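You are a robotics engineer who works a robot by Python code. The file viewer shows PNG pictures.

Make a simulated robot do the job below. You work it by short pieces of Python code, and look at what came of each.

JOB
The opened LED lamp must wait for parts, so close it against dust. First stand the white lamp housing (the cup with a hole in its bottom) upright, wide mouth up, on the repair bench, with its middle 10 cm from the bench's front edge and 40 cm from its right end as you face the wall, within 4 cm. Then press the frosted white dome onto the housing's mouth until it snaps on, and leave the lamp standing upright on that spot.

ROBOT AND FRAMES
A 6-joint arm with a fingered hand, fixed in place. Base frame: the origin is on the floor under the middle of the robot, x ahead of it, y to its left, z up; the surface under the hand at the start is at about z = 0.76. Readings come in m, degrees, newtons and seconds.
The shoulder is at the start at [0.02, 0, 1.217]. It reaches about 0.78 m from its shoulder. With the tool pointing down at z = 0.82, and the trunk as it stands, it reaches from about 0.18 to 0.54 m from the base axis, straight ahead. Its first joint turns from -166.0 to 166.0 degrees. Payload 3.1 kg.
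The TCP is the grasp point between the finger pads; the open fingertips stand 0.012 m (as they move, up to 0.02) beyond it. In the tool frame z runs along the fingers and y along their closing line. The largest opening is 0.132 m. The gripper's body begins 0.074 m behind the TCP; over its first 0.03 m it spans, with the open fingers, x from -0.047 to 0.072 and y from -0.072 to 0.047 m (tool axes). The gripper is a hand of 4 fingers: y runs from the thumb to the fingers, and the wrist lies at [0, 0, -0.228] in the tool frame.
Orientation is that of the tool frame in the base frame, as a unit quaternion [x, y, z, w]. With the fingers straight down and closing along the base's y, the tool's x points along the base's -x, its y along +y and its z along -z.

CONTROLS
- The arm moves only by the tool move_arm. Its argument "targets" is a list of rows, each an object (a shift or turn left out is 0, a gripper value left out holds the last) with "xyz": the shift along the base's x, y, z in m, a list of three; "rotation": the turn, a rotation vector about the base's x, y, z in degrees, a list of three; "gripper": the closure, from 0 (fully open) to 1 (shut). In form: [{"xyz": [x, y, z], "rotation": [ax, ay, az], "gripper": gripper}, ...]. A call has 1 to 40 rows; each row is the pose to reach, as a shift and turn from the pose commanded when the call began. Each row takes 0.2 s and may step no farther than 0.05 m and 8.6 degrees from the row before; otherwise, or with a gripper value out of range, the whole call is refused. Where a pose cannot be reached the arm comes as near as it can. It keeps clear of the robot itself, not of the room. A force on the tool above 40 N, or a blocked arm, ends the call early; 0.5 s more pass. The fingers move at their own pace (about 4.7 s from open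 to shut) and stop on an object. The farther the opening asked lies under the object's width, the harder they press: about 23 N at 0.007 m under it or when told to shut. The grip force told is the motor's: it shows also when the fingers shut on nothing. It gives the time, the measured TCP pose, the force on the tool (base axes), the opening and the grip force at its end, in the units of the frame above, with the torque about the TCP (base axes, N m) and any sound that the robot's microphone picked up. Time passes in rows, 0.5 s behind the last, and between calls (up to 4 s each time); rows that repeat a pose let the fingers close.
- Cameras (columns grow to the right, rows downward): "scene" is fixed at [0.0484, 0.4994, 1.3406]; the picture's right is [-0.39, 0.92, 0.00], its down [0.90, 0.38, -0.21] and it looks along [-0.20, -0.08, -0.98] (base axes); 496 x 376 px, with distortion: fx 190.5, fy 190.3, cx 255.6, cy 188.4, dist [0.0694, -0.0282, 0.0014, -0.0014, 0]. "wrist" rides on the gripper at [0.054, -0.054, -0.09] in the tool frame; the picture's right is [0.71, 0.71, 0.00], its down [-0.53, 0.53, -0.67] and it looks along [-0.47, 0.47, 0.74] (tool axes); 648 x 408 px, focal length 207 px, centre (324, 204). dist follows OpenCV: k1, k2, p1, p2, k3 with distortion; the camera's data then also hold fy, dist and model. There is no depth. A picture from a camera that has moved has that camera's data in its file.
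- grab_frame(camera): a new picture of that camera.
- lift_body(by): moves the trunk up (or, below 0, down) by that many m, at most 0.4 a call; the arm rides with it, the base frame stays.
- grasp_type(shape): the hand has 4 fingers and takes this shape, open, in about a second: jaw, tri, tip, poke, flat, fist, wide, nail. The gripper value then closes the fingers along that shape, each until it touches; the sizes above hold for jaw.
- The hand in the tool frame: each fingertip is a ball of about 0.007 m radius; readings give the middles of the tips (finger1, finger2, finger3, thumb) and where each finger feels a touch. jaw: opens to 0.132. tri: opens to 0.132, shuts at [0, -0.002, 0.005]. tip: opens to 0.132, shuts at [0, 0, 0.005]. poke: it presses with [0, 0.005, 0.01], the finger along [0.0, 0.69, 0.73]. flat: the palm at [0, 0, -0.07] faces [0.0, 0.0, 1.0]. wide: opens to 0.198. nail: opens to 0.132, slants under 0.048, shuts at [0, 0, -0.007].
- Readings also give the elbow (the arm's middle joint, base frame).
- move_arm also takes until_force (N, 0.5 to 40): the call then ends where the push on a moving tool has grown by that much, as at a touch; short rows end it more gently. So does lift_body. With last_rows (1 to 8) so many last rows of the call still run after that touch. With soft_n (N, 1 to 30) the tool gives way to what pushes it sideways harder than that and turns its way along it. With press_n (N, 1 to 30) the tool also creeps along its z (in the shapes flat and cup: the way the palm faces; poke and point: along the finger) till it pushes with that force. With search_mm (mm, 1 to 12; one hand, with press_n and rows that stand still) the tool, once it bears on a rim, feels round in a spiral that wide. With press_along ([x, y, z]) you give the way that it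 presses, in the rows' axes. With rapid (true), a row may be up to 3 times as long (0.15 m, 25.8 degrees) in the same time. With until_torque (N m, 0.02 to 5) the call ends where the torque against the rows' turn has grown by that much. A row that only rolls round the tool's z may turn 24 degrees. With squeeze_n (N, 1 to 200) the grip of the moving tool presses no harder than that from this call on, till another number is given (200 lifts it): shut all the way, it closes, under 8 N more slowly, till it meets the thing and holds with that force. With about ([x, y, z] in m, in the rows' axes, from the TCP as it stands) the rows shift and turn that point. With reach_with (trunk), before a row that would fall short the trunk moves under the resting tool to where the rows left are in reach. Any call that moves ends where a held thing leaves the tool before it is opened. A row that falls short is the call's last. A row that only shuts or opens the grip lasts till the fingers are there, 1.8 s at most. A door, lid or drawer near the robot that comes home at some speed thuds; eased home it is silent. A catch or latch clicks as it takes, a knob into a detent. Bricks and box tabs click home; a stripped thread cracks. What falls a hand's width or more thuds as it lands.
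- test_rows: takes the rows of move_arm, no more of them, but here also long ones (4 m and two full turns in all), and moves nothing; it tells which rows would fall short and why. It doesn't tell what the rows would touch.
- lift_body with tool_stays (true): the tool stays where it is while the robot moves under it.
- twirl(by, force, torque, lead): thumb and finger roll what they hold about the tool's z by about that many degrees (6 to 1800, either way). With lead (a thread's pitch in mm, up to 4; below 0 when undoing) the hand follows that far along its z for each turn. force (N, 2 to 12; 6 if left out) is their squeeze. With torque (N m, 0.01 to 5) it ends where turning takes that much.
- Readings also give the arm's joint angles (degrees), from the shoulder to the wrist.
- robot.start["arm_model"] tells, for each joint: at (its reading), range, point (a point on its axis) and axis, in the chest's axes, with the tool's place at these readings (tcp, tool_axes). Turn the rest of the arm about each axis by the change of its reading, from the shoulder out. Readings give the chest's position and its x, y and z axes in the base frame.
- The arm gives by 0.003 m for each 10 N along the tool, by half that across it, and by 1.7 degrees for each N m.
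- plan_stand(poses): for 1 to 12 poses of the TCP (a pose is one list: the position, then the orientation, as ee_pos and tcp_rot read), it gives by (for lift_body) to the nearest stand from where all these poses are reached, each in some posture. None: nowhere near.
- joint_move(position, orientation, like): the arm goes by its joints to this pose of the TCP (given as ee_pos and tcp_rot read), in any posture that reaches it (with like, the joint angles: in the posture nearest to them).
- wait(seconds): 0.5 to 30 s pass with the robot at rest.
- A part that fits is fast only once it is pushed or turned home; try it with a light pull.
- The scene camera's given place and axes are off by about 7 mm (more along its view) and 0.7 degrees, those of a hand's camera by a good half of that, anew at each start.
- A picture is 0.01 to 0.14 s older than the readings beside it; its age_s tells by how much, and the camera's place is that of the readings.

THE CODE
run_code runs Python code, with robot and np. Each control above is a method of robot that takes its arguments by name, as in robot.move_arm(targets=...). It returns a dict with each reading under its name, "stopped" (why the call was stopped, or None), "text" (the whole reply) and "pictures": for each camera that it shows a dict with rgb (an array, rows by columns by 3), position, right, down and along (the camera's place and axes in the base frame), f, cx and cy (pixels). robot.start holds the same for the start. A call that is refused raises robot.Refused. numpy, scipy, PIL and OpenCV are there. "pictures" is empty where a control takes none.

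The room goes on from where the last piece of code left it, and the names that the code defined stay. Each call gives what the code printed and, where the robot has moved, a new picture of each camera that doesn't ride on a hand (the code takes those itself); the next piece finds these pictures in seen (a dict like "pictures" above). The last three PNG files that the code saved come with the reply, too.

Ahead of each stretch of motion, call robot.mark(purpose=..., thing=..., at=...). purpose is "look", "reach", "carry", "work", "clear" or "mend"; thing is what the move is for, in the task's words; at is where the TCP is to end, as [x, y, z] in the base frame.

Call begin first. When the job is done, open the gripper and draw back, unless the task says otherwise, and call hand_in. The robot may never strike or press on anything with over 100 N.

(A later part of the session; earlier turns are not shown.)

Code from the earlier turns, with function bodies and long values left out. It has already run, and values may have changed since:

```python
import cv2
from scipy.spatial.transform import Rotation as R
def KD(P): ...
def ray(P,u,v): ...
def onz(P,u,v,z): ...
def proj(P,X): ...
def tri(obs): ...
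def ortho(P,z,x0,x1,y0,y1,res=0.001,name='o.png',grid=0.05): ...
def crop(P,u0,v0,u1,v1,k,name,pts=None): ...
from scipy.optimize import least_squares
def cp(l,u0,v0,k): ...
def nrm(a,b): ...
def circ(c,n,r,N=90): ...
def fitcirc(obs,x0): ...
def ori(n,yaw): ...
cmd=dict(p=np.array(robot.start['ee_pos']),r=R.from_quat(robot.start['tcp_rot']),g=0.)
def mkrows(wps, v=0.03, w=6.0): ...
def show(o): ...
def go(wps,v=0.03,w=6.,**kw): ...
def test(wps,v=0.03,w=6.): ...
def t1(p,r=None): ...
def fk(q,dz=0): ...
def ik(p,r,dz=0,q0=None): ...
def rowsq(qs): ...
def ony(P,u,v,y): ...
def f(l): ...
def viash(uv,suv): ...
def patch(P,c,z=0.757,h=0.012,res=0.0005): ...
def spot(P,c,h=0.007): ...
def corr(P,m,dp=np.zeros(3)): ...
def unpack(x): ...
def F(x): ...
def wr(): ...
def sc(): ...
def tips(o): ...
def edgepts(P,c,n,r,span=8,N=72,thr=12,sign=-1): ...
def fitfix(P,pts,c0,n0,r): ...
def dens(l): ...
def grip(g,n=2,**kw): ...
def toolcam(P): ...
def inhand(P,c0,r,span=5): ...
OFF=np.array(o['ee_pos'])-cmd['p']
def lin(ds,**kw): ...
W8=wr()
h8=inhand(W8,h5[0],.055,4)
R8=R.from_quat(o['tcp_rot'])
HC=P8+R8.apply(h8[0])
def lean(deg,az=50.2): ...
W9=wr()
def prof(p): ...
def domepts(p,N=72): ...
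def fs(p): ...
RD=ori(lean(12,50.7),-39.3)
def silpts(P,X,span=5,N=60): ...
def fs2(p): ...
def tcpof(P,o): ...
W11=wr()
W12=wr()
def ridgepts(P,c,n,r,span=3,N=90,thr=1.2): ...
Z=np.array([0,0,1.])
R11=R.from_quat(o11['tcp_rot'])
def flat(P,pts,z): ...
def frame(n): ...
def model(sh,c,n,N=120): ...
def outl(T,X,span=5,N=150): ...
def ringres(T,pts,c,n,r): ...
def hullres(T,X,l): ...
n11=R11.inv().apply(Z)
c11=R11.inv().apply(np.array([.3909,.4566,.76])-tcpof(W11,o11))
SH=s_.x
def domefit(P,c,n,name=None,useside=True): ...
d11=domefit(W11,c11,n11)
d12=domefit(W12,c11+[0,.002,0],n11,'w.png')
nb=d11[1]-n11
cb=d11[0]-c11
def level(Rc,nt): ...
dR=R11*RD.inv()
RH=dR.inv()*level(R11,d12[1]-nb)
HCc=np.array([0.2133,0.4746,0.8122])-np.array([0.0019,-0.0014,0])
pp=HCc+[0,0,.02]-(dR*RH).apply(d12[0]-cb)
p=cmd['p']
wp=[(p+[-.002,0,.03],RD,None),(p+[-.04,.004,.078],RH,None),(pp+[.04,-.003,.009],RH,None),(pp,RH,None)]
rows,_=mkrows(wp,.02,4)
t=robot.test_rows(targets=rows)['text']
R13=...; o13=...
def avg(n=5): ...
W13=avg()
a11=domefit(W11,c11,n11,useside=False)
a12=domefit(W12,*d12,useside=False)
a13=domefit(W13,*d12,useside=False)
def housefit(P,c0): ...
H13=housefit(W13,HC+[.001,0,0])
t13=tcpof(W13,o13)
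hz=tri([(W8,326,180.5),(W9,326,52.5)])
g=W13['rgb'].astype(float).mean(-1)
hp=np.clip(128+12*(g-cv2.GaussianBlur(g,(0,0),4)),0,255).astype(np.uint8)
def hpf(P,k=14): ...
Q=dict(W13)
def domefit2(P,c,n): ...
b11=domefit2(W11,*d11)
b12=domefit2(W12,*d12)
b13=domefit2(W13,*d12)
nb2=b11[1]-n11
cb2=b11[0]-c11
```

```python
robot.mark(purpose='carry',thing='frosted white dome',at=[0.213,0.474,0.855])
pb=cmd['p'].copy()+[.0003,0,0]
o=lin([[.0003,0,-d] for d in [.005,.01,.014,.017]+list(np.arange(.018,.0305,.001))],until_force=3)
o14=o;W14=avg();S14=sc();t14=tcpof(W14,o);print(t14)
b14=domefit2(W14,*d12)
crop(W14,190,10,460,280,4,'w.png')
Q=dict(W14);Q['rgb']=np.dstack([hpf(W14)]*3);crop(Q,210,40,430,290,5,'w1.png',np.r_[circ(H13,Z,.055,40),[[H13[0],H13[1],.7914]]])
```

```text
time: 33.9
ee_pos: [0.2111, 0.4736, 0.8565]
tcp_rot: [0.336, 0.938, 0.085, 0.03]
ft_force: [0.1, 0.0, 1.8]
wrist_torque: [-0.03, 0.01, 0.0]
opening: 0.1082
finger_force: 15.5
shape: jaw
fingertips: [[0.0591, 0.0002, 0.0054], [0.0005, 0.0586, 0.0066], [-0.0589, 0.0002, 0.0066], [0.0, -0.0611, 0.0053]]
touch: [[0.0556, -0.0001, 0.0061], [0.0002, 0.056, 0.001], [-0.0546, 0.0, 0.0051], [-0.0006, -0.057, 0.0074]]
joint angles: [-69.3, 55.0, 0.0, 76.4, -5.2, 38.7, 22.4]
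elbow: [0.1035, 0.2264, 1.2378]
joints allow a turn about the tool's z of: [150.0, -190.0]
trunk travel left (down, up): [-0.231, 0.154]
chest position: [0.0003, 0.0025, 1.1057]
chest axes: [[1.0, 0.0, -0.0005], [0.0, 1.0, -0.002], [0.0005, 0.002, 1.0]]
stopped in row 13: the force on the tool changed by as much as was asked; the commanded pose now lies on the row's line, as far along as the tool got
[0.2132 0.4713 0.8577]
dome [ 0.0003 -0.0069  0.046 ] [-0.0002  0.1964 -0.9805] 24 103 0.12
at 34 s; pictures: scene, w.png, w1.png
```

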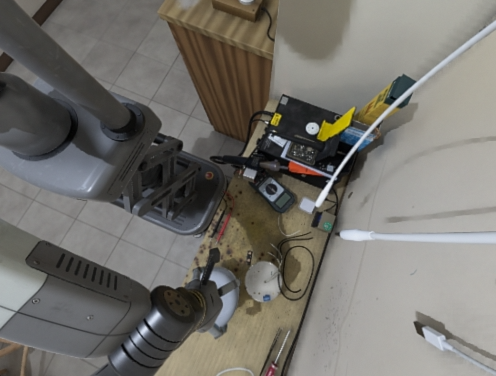

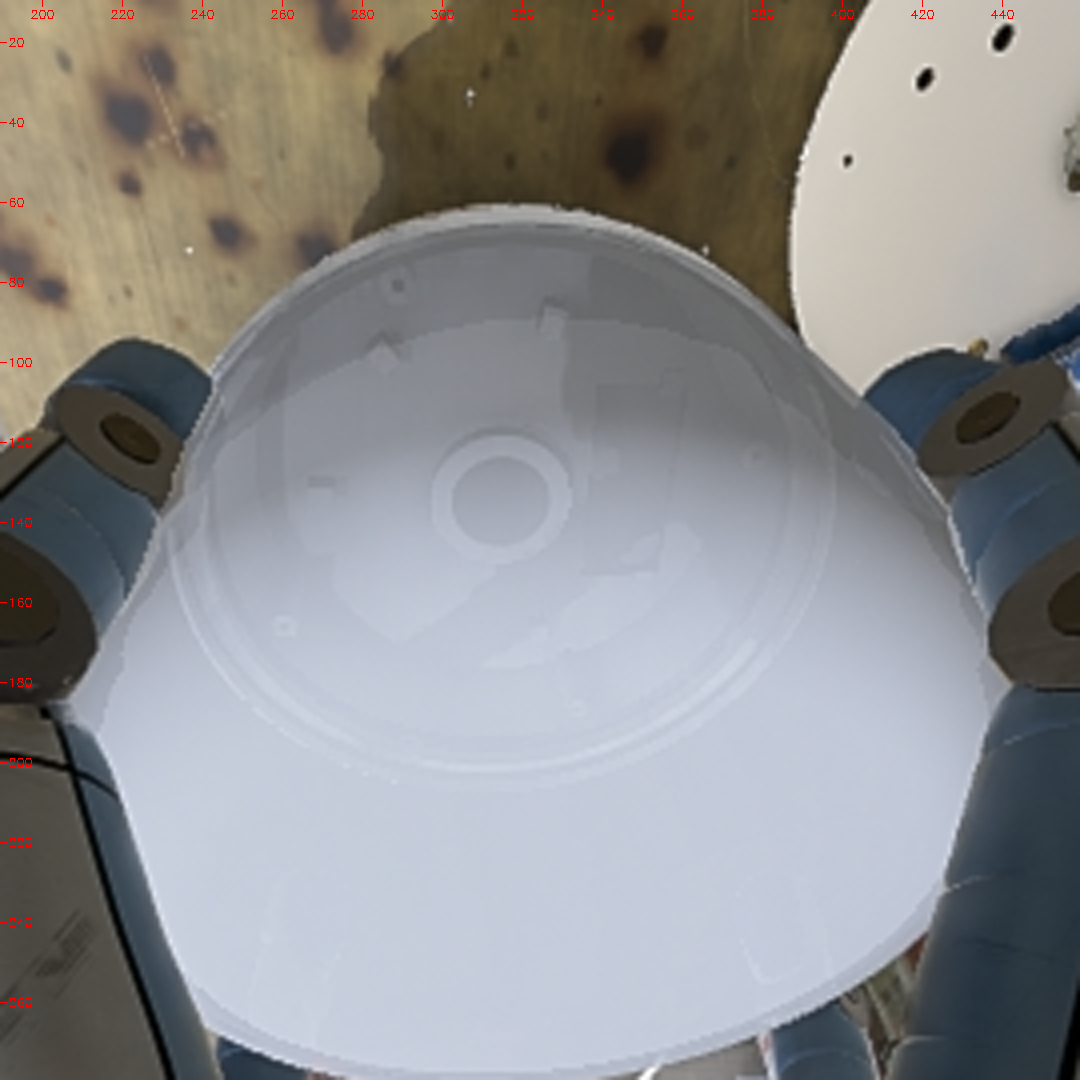

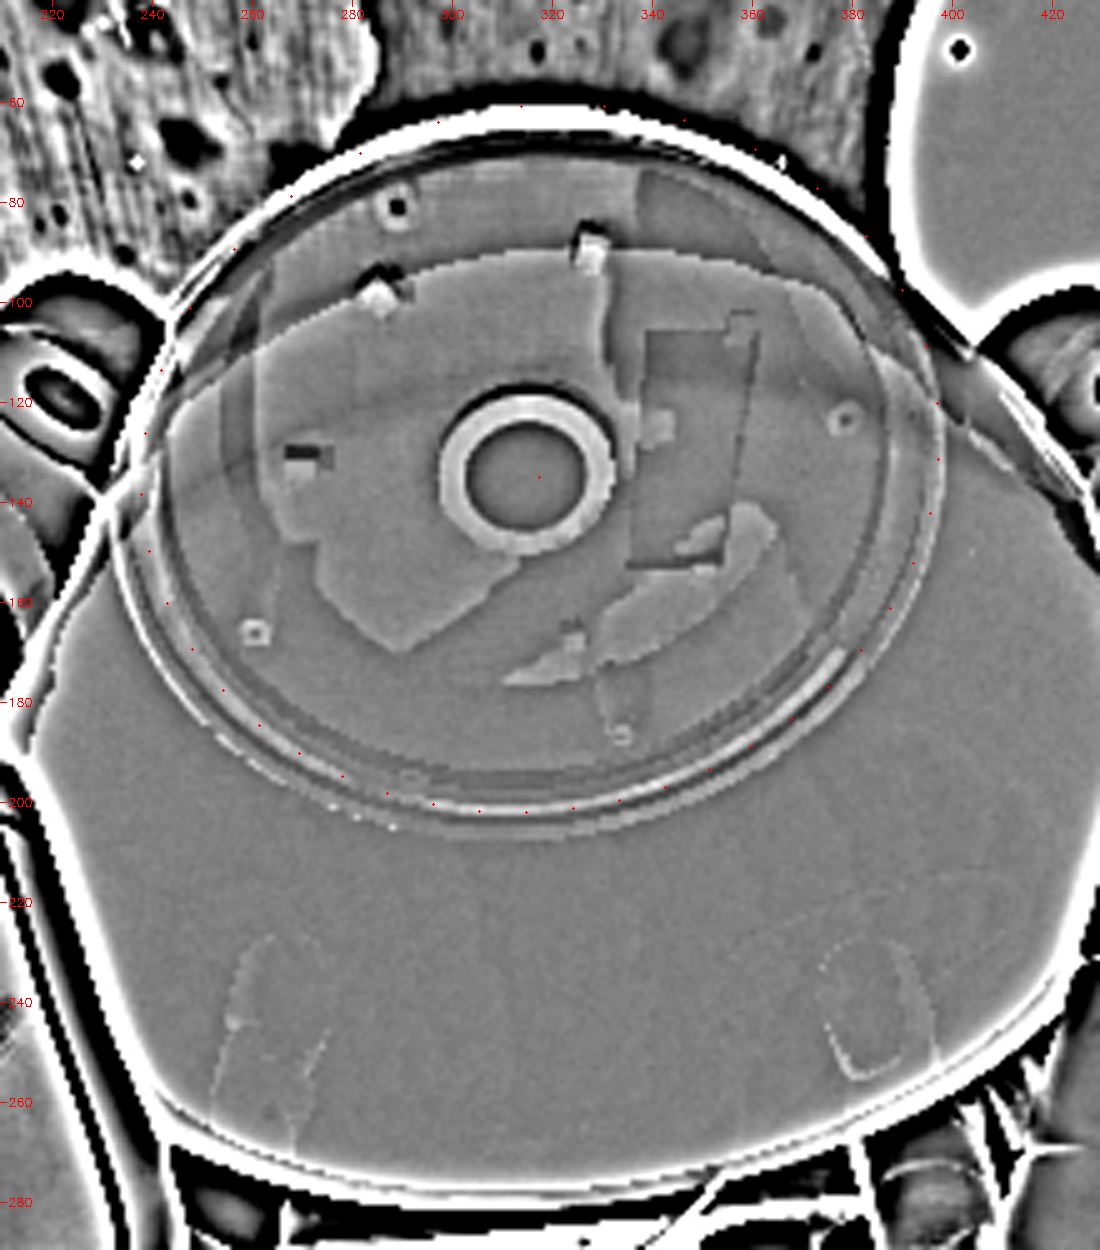

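```python
robot.mark(purpose='work',thing='frosted white dome',at=[0.213,0.474,0.851])
o=lin([[0,0,-d] for d in np.arange(.001,.0145,.001)],until_force=24)
o15=o;W15=avg();S15=sc();t15=tcpof(W15,o);print(t15)
crop(W15,190,10,460,290,4,'w.png')
Q=dict(W15);Q['rgb']=np.dstack([hpf(W14),hpf(W15),hpf(W15)]);crop(Q,210,40,430,290,5,'w1.png')
```

```text
time: 37.5
ee_pos: [0.2124, 0.4749, 0.856]
tcp_rot: [0.336, 0.938, 0.084, 0.03]
ft_force: [0.1, -0.9, 5.6]
wrist_torque: [-0.06, 0.05, -0.01]
opening: 0.108
finger_force: 15.7
shape: jaw
fingertips: [[0.0591, 0.0002, 0.0054], [0.0005, 0.0586, 0.0066], [-0.0589, 0.0002, 0.0066], [0.0, -0.0611, 0.0053]]
touch: [[0.0564, -0.0002, 0.0064], [-0.0004, 0.0554, 0.0011], [-0.0547, -0.0002, 0.0046], [0.0006, -0.057, 0.0074]]
joint angles: [-69.4, 55.5, 0.0, 75.5, -5.1, 39.3, 22.4]
elbow: [0.1047, 0.2339, 1.2351]
joints allow a turn about the tool's z of: [150.0, -190.0]
trunk travel left (down, up): [-0.231, 0.154]
chest position: [0.0004, 0.0022, 1.1059]
chest axes: [[1.0, 0.0, -0.0003], [0.0, 1.0, -0.0013], [0.0003, 0.0013, 1.0]]
heard: snap
stopped in row 14: the force on the tool changed by as much as was asked; the commanded pose now lies on the row's line, as far along as the tool got
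[0.2111 0.4739 0.857 ]
at 37 s; pictures: scene, w.png, w1.png
```

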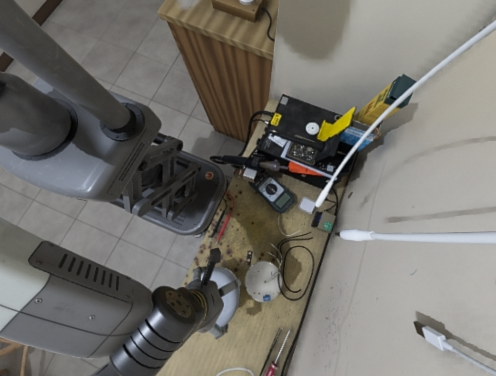

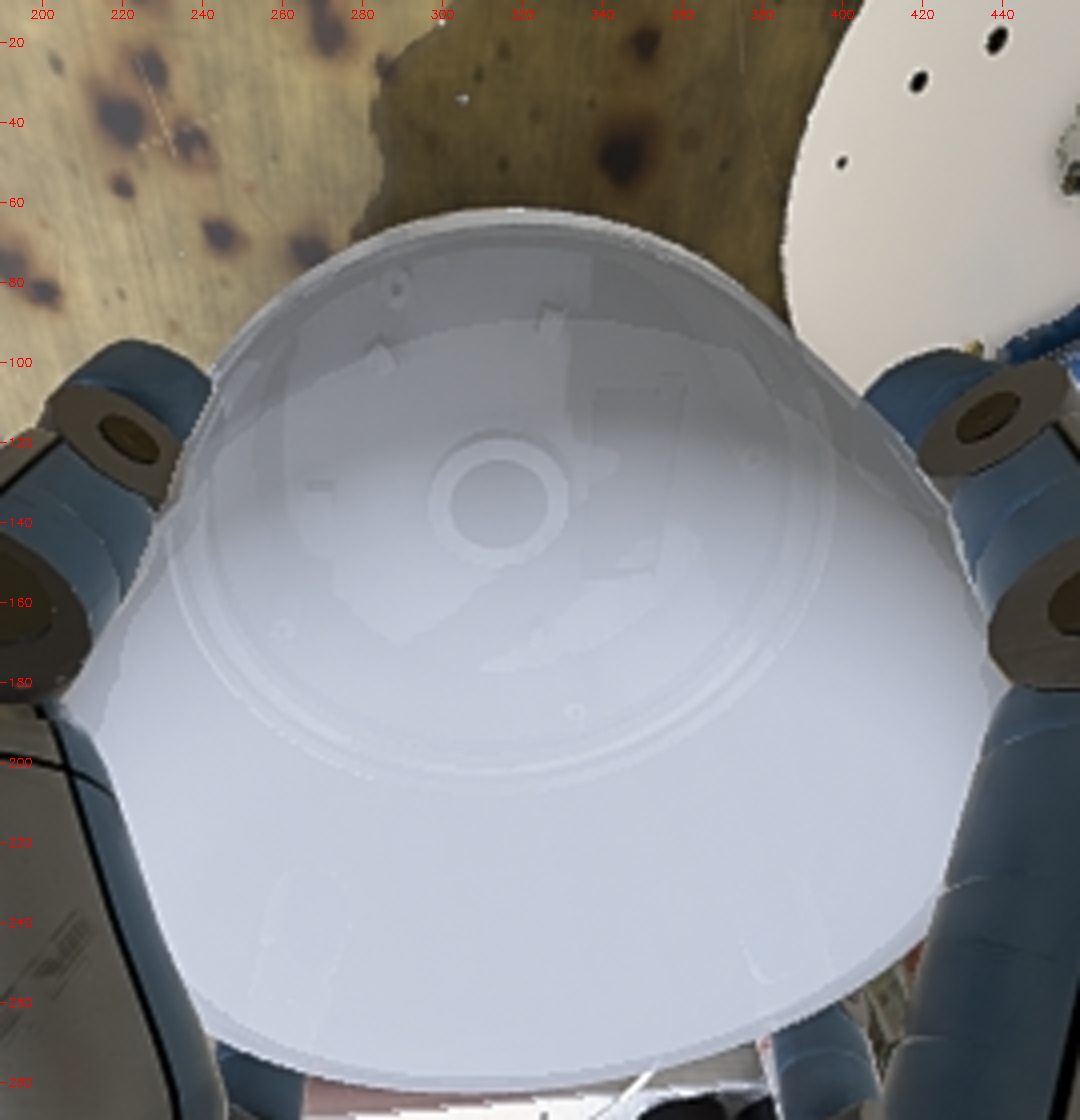

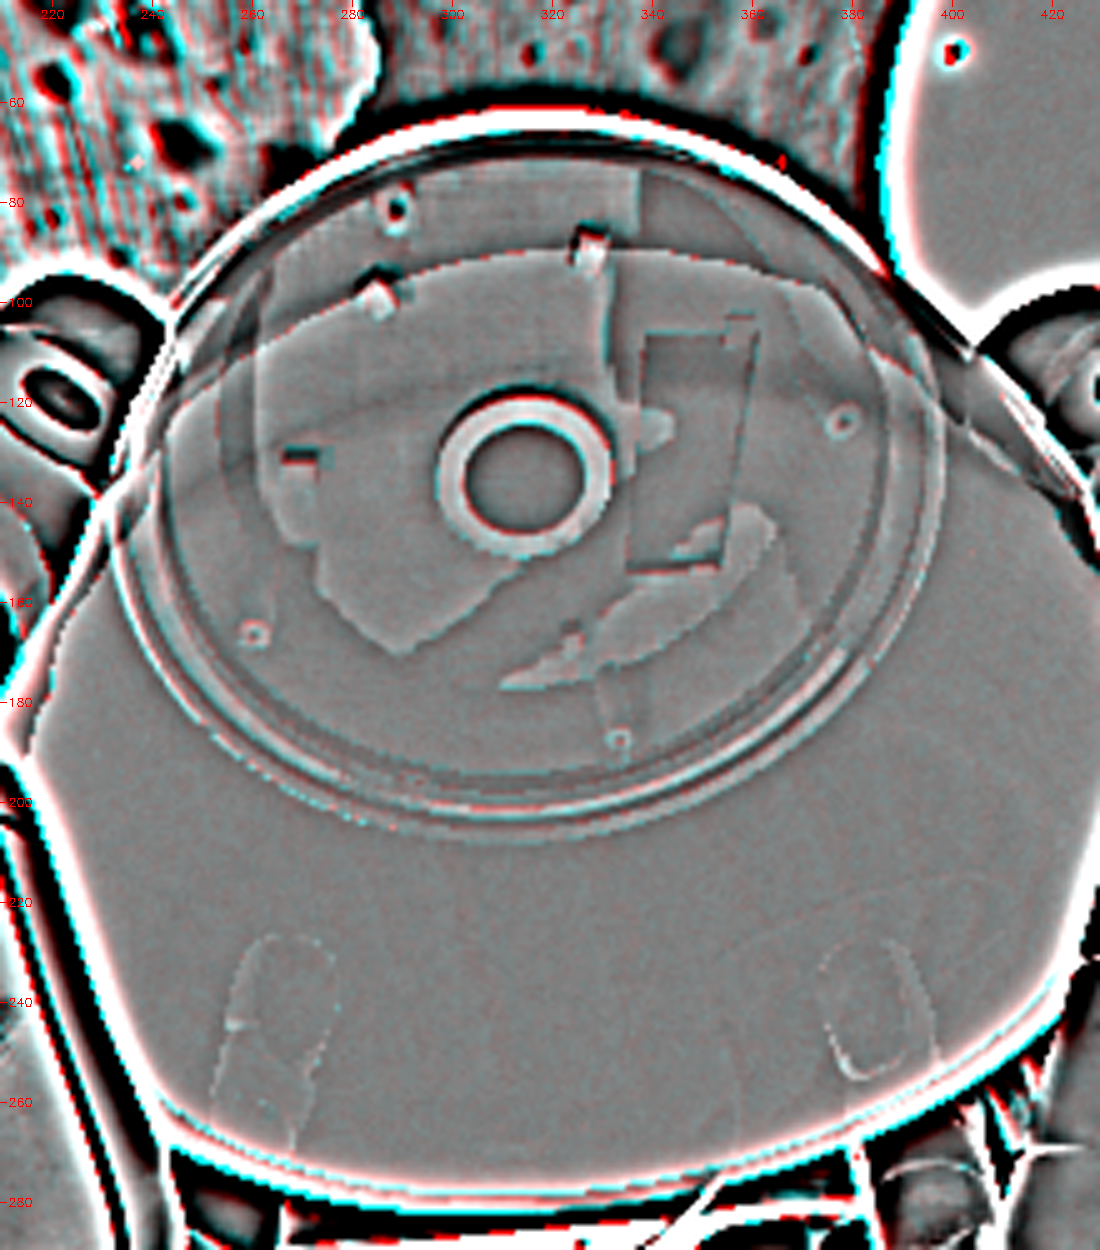

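```python
robot.mark(purpose='work',thing='frosted white dome',at=[0.212,0.474,0.863])
o=lin([[0,0,d] for d in (.002,.005,.008,.009)])
o16=o;W16=avg();print(tcpof(W16,o))
Q=dict(W15);Q['rgb']=np.dstack([hpf(W15),hpf(W16),hpf(W16)]);crop(Q,210,30,430,290,4,'w1.png')
```

```text
time: 38.7
ee_pos: [0.212, 0.4739, 0.8626]
tcp_rot: [0.336, 0.938, 0.085, 0.03]
ft_force: [0.1, -1.0, -1.5]
wrist_torque: [-0.01, 0.0, 0.03]
opening: 0.108
finger_force: 15.9
shape: jaw
fingertips: [[0.0591, 0.0002, 0.0054], [0.0005, 0.0586, 0.0066], [-0.0589, 0.0002, 0.0066], [0.0, -0.0611, 0.0053]]
touch: [[0.056, 0.0001, 0.0055], [0.0004, 0.056, 0.0008], [-0.0551, -0.0004, 0.0049], [0.0006, -0.0571, 0.0059]]
joint angles: [-69.4, 54.2, 0.0, 76.4, -5.1, 39.5, 22.3]
elbow: [0.1058, 0.2259, 1.239]
joints allow a turn about the tool's z of: [150.0, -190.0]
trunk travel left (down, up): [-0.231, 0.154]
chest position: [0.0002, 0.002, 1.1049]
chest axes: [[1.0, 0.0, -0.0006], [0.0, 1.0, -0.0021], [0.0006, 0.0021, 1.0]]
[0.2128 0.4726 0.864 ]
at 39 s; pictures: scene, w1.png
```

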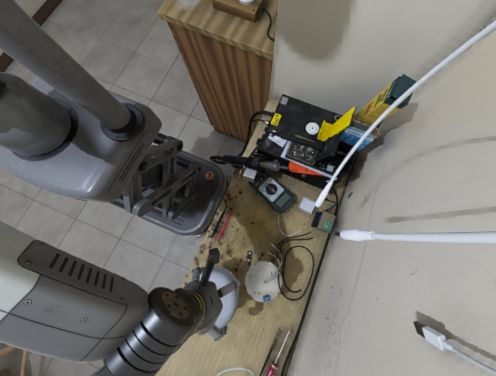

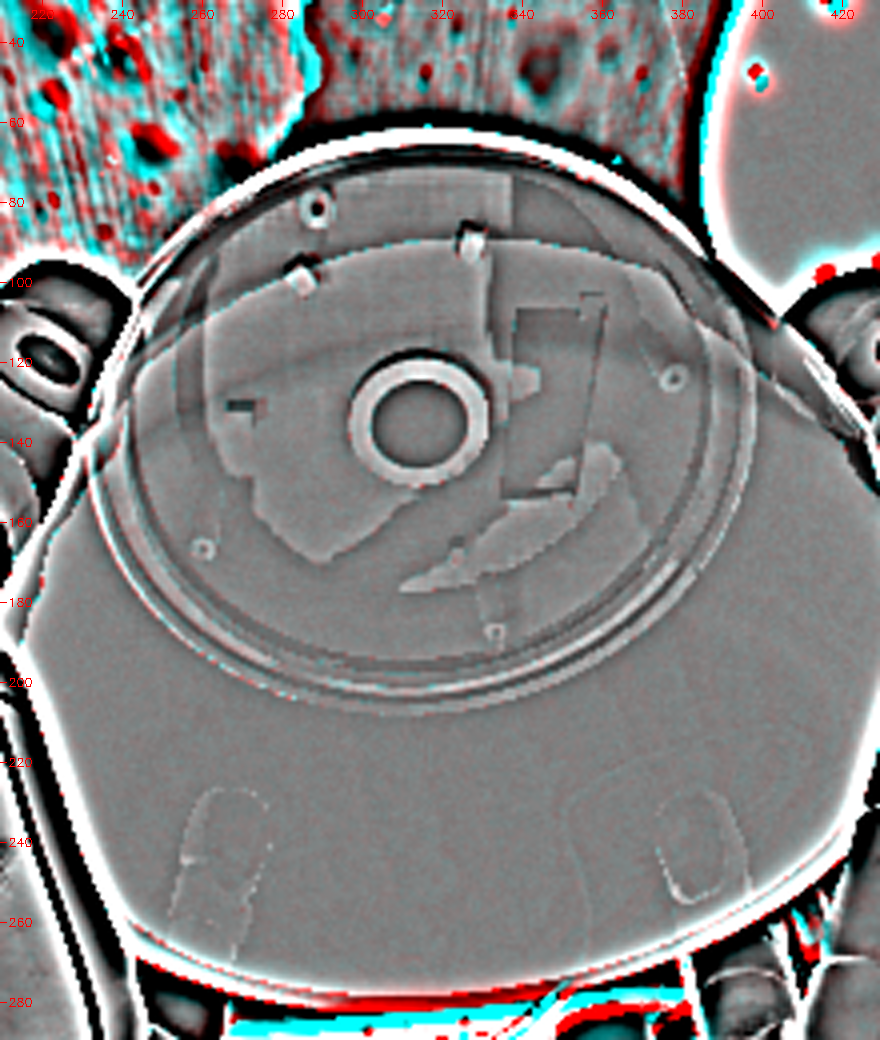

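```python
robot.mark(purpose='carry',thing='closed lamp',at=[0.212,0.474,0.856])
o=lin([[0,0,-d] for d in [.002,.004]+list(np.arange(.005,.0125,.0008))],until_force=2.5)
if o['stopped'] and o['ee_pos'][2]<0.8585:
    robot.mark(purpose='clear',thing='closed lamp',at=[0.212,0.474,0.856])
    o=robot.move_arm(targets=[dict(gripper=g) for g in (.18,.15,.11,.06,0.)]);cmd['g']=0.;show(o)
W17=avg();o17=o
crop(W17,0,0,648,408,2,'w.png')
Q=dict(W15);Q['rgb']=np.dstack([hpf(W15),hpf(W17),hpf(W17)]);crop(Q,210,30,430,290,4,'w1.png')
```

```text
time: 40.9
ee_pos: [0.2123, 0.4744, 0.8575]
tcp_rot: [0.336, 0.938, 0.085, 0.03]
ft_force: [-0.3, 1.5, 0.8]
wrist_torque: [0.05, 0.01, -0.01]
opening: 0.108
finger_force: 16.5
shape: jaw
fingertips: [[0.0591, 0.0002, 0.0054], [0.0005, 0.0586, 0.0066], [-0.0589, 0.0002, 0.0066], [0.0, -0.0611, 0.0053]]
touch: [[0.0564, -0.0006, 0.0055], [0.0004, 0.0564, 0.0005], [-0.055, 0.0007, 0.0052], [0.0005, -0.0574, 0.0069]]
joint angles: [-69.3, 55.1, 0.0, 76.2, -5.1, 38.8, 22.3]
elbow: [0.1059, 0.229, 1.2392]
joints allow a turn about the tool's z of: [150.0, -190.0]
trunk travel left (down, up): [-0.231, 0.155]
chest position: [0.0001, 0.0018, 1.1049]
chest axes: [[1.0, 0.0, -0.0005], [0.0, 1.0, -0.002], [0.0005, 0.002, 1.0]]
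stopped in row 8: the force on the tool changed by as much as was asked; the commanded pose now lies on the row's line, as far along as the tool got
time: 42.7
ee_pos: [0.2124, 0.4743, 0.8571]
tcp_rot: [0.336, 0.938, 0.085, 0.03]
ft_force: [-0.1, -1.1, 0.6]
mean force: [-0.01, 0.23, 0.51]
wrist_torque: [-0.05, 0.01, 0.0]
opening: 0.1314
finger_force: 0.0
shape: jaw
fingertips: [[0.0731, -0.0006, 0.0054], [-0.0003, 0.0733, 0.0053], [-0.0735, -0.0003, 0.005], [0.0, -0.073, 0.005]]
joint angles: [-69.3, 55.1, 0.0, 76.2, -5.2, 38.8, 22.3]
elbow: [0.1059, 0.229, 1.2392]
joints allow a turn about the tool's z of: [150.0, -190.0]
trunk travel left (down, up): [-0.231, 0.155]
chest position: [0.0001, 0.0019, 1.1049]
chest axes: [[1.0, 0.0, -0.0006], [0.0, 1.0, -0.0021], [0.0006, 0.0021, 1.0]]
at 43 s; pictures: scene, w.png, w1.png
```

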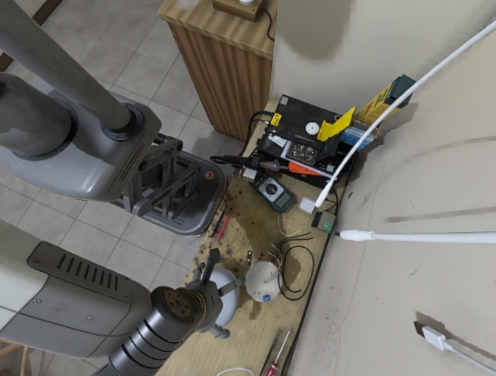

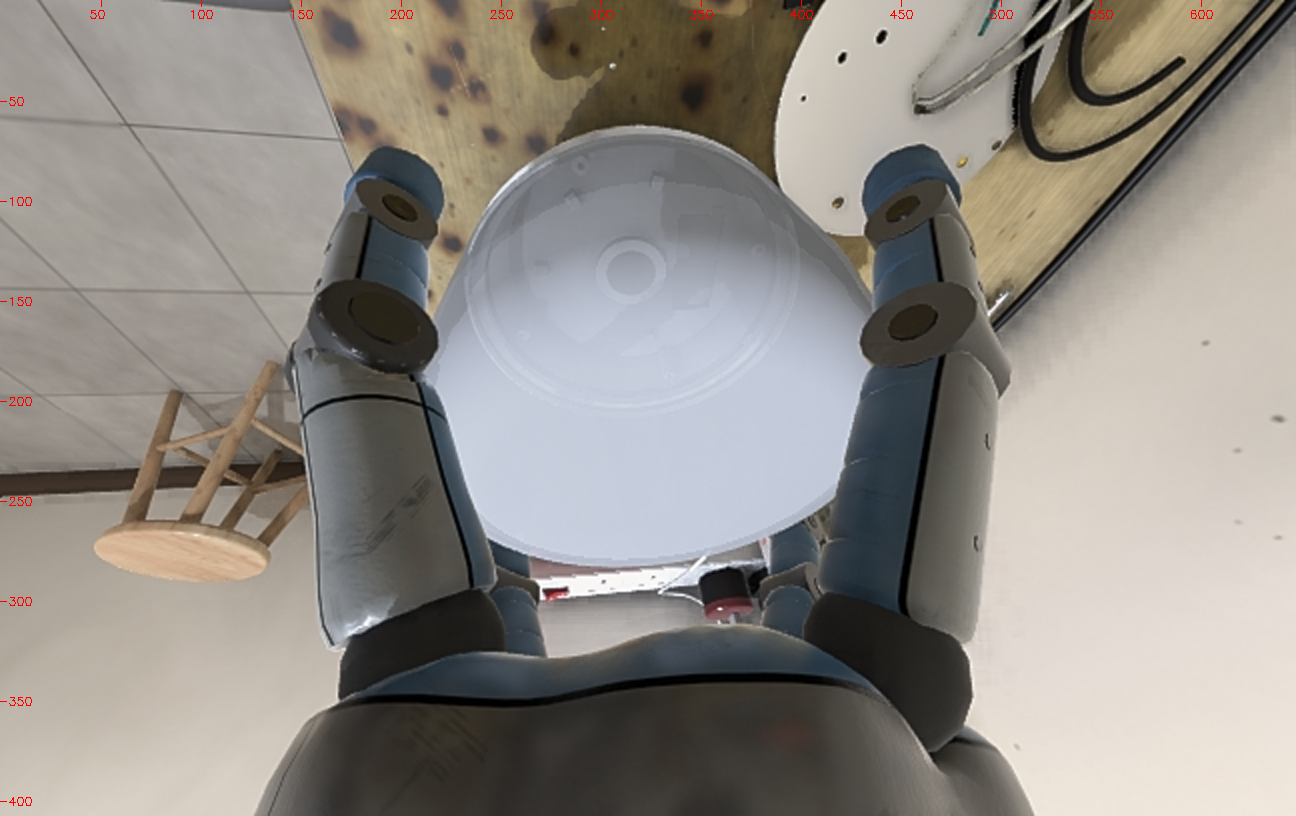

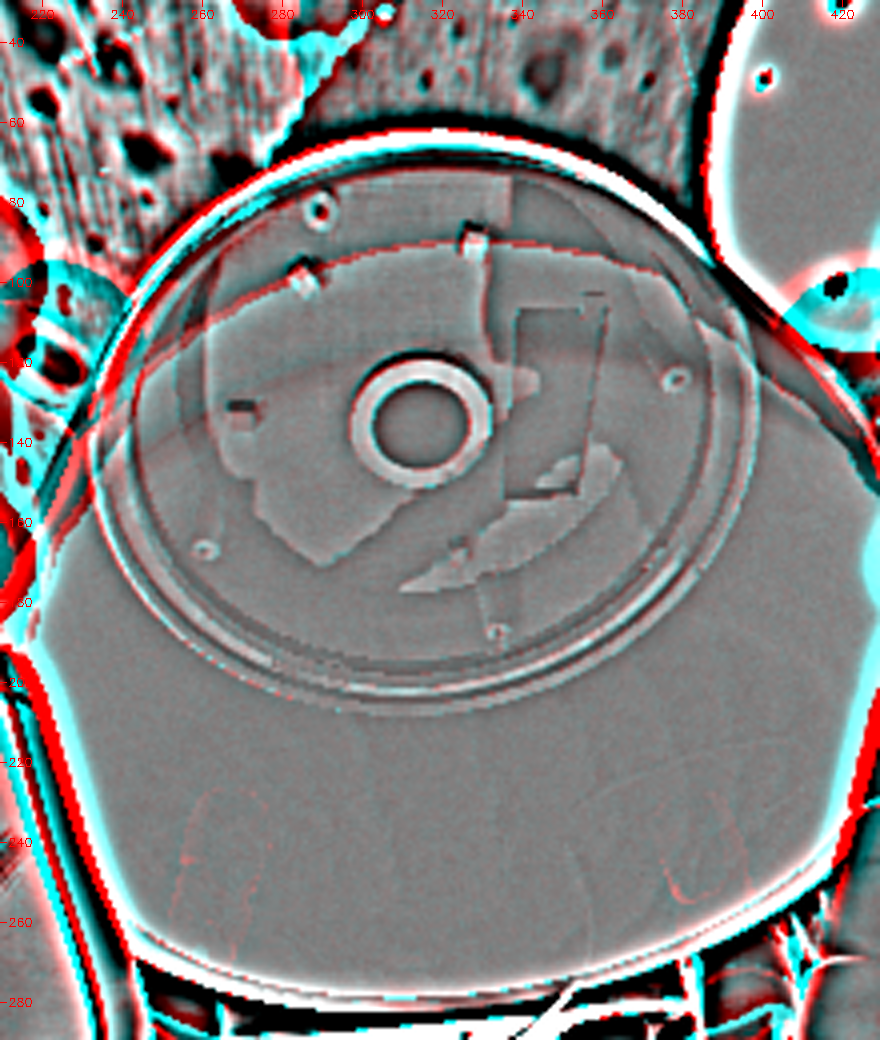

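```python
p=cmd['p']
ds=[[.0007,.0007,.005],[.001,.001,.017],[.001,.001,.033],[.001,.001,.051],[.001,.001,.07],[0,-.003,.089],[-.003,-.012,.106],[-.007,-.025,.118],[-.01,-.036,.124],[-.011,-.04,.126]]
t=robot.test_rows(targets=[dict(xyz=d) for d in ds])['text'];print(t)
if t.startswith('every'):
    robot.mark(purpose='clear',thing='closed lamp',at=[float(x) for x in p+OFF+ds[-1]])
    o=lin(ds)
    W18=avg();S18=sc()
    crop(W18,0,0,648,408,2,'w.png',circ(H13,Z,.055,40))
    crop(S18,100,70,430,376,3,'s.png')
    ortho(W18,.76,.1,.75,.3,.72,res=.0006)
```

```text
every row is in reach
fingertips at the last pose, as now bent (base frame): [[0.146, 0.481, 0.977], [0.248, 0.49, 0.99], [0.259, 0.388, 0.978], [0.157, 0.379, 0.964]]
time: 45.1
ee_pos: [0.2011, 0.4331, 0.9838]
tcp_rot: [0.336, 0.938, 0.085, 0.03]
ft_force: [-0.2, 0.7, 0.8]
wrist_torque: [0.03, -0.03, 0.05]
opening: 0.1319
finger_force: 0.0
shape: jaw
fingertips: [[0.0731, -0.0006, 0.0054], [-0.0003, 0.0733, 0.0053], [-0.0735, -0.0003, 0.005], [0.0, -0.073, 0.005]]
joint angles: [-68.8, 33.1, 0.0, 87.6, -4.2, 49.3, 20.6]
elbow: [0.0861, 0.1627, 1.3203]
joints allow a turn about the tool's z of: [150.0, -190.0]
trunk travel left (down, up): [-0.231, 0.155]
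chest position: [-0.0, 0.0016, 1.1049]
chest axes: [[1.0, 0.0, -0.0005], [0.0, 1.0, -0.0018], [0.0005, 0.0018, 1.0]]
at 45 s; pictures: scene, w.png, s.png, o.png
```

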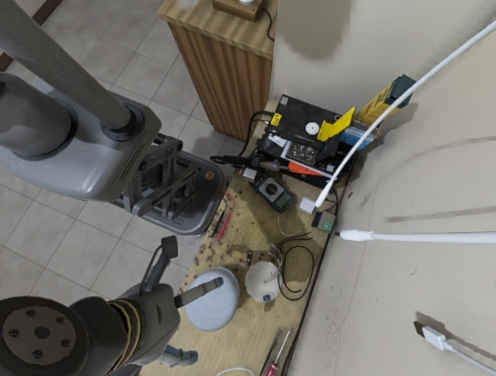

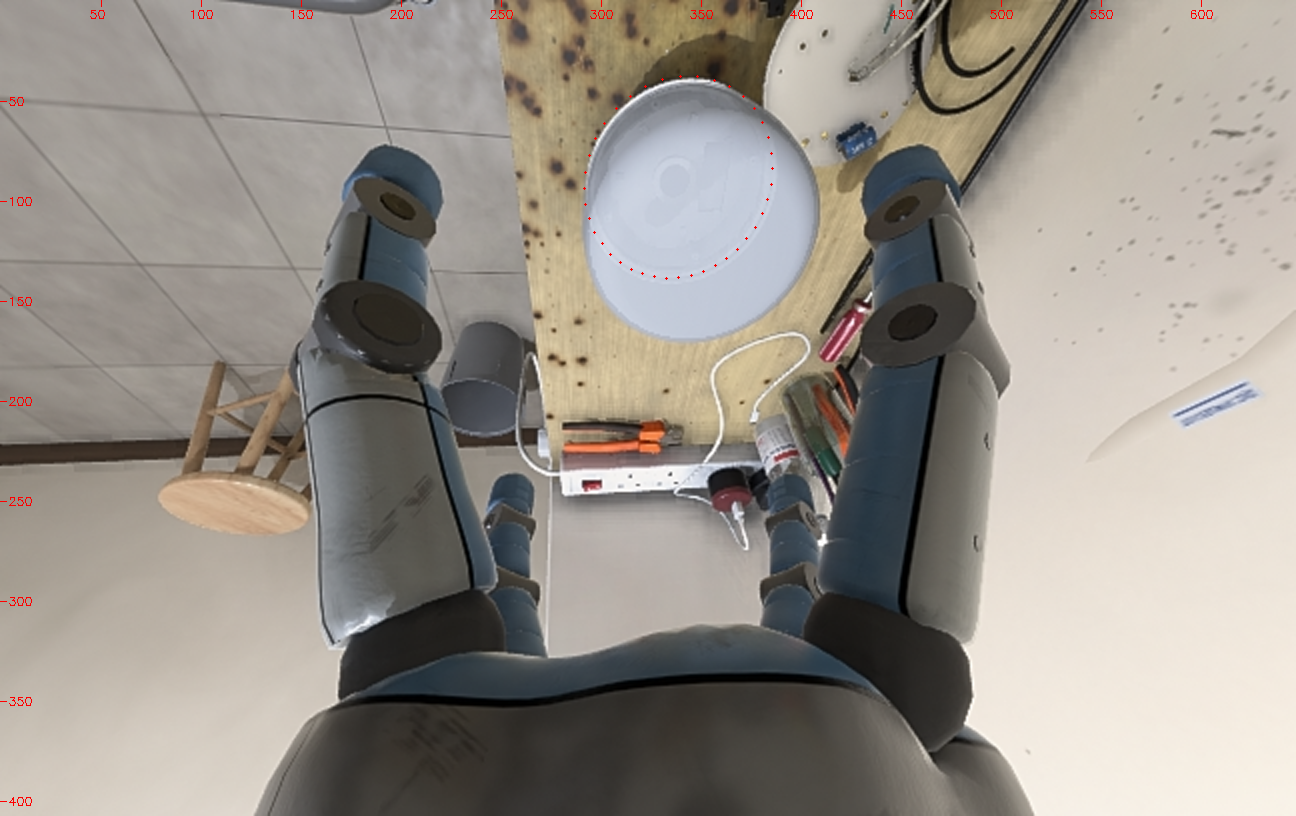

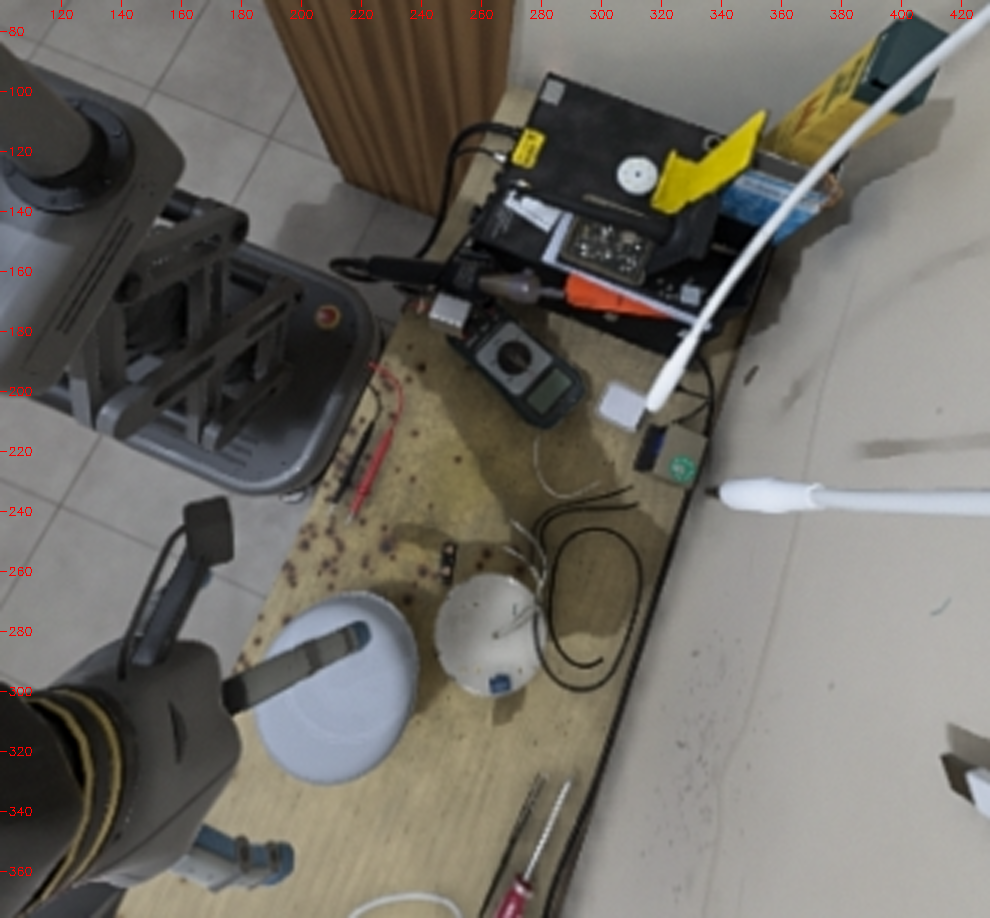

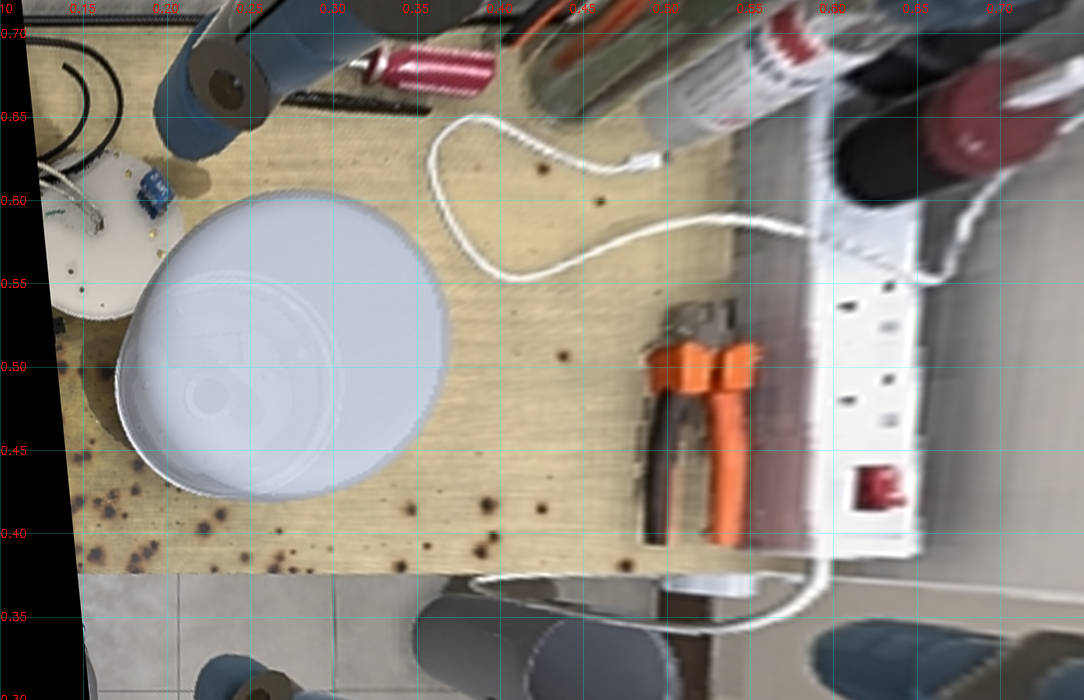

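Request:
hand_in()

```text
Handed in.
```

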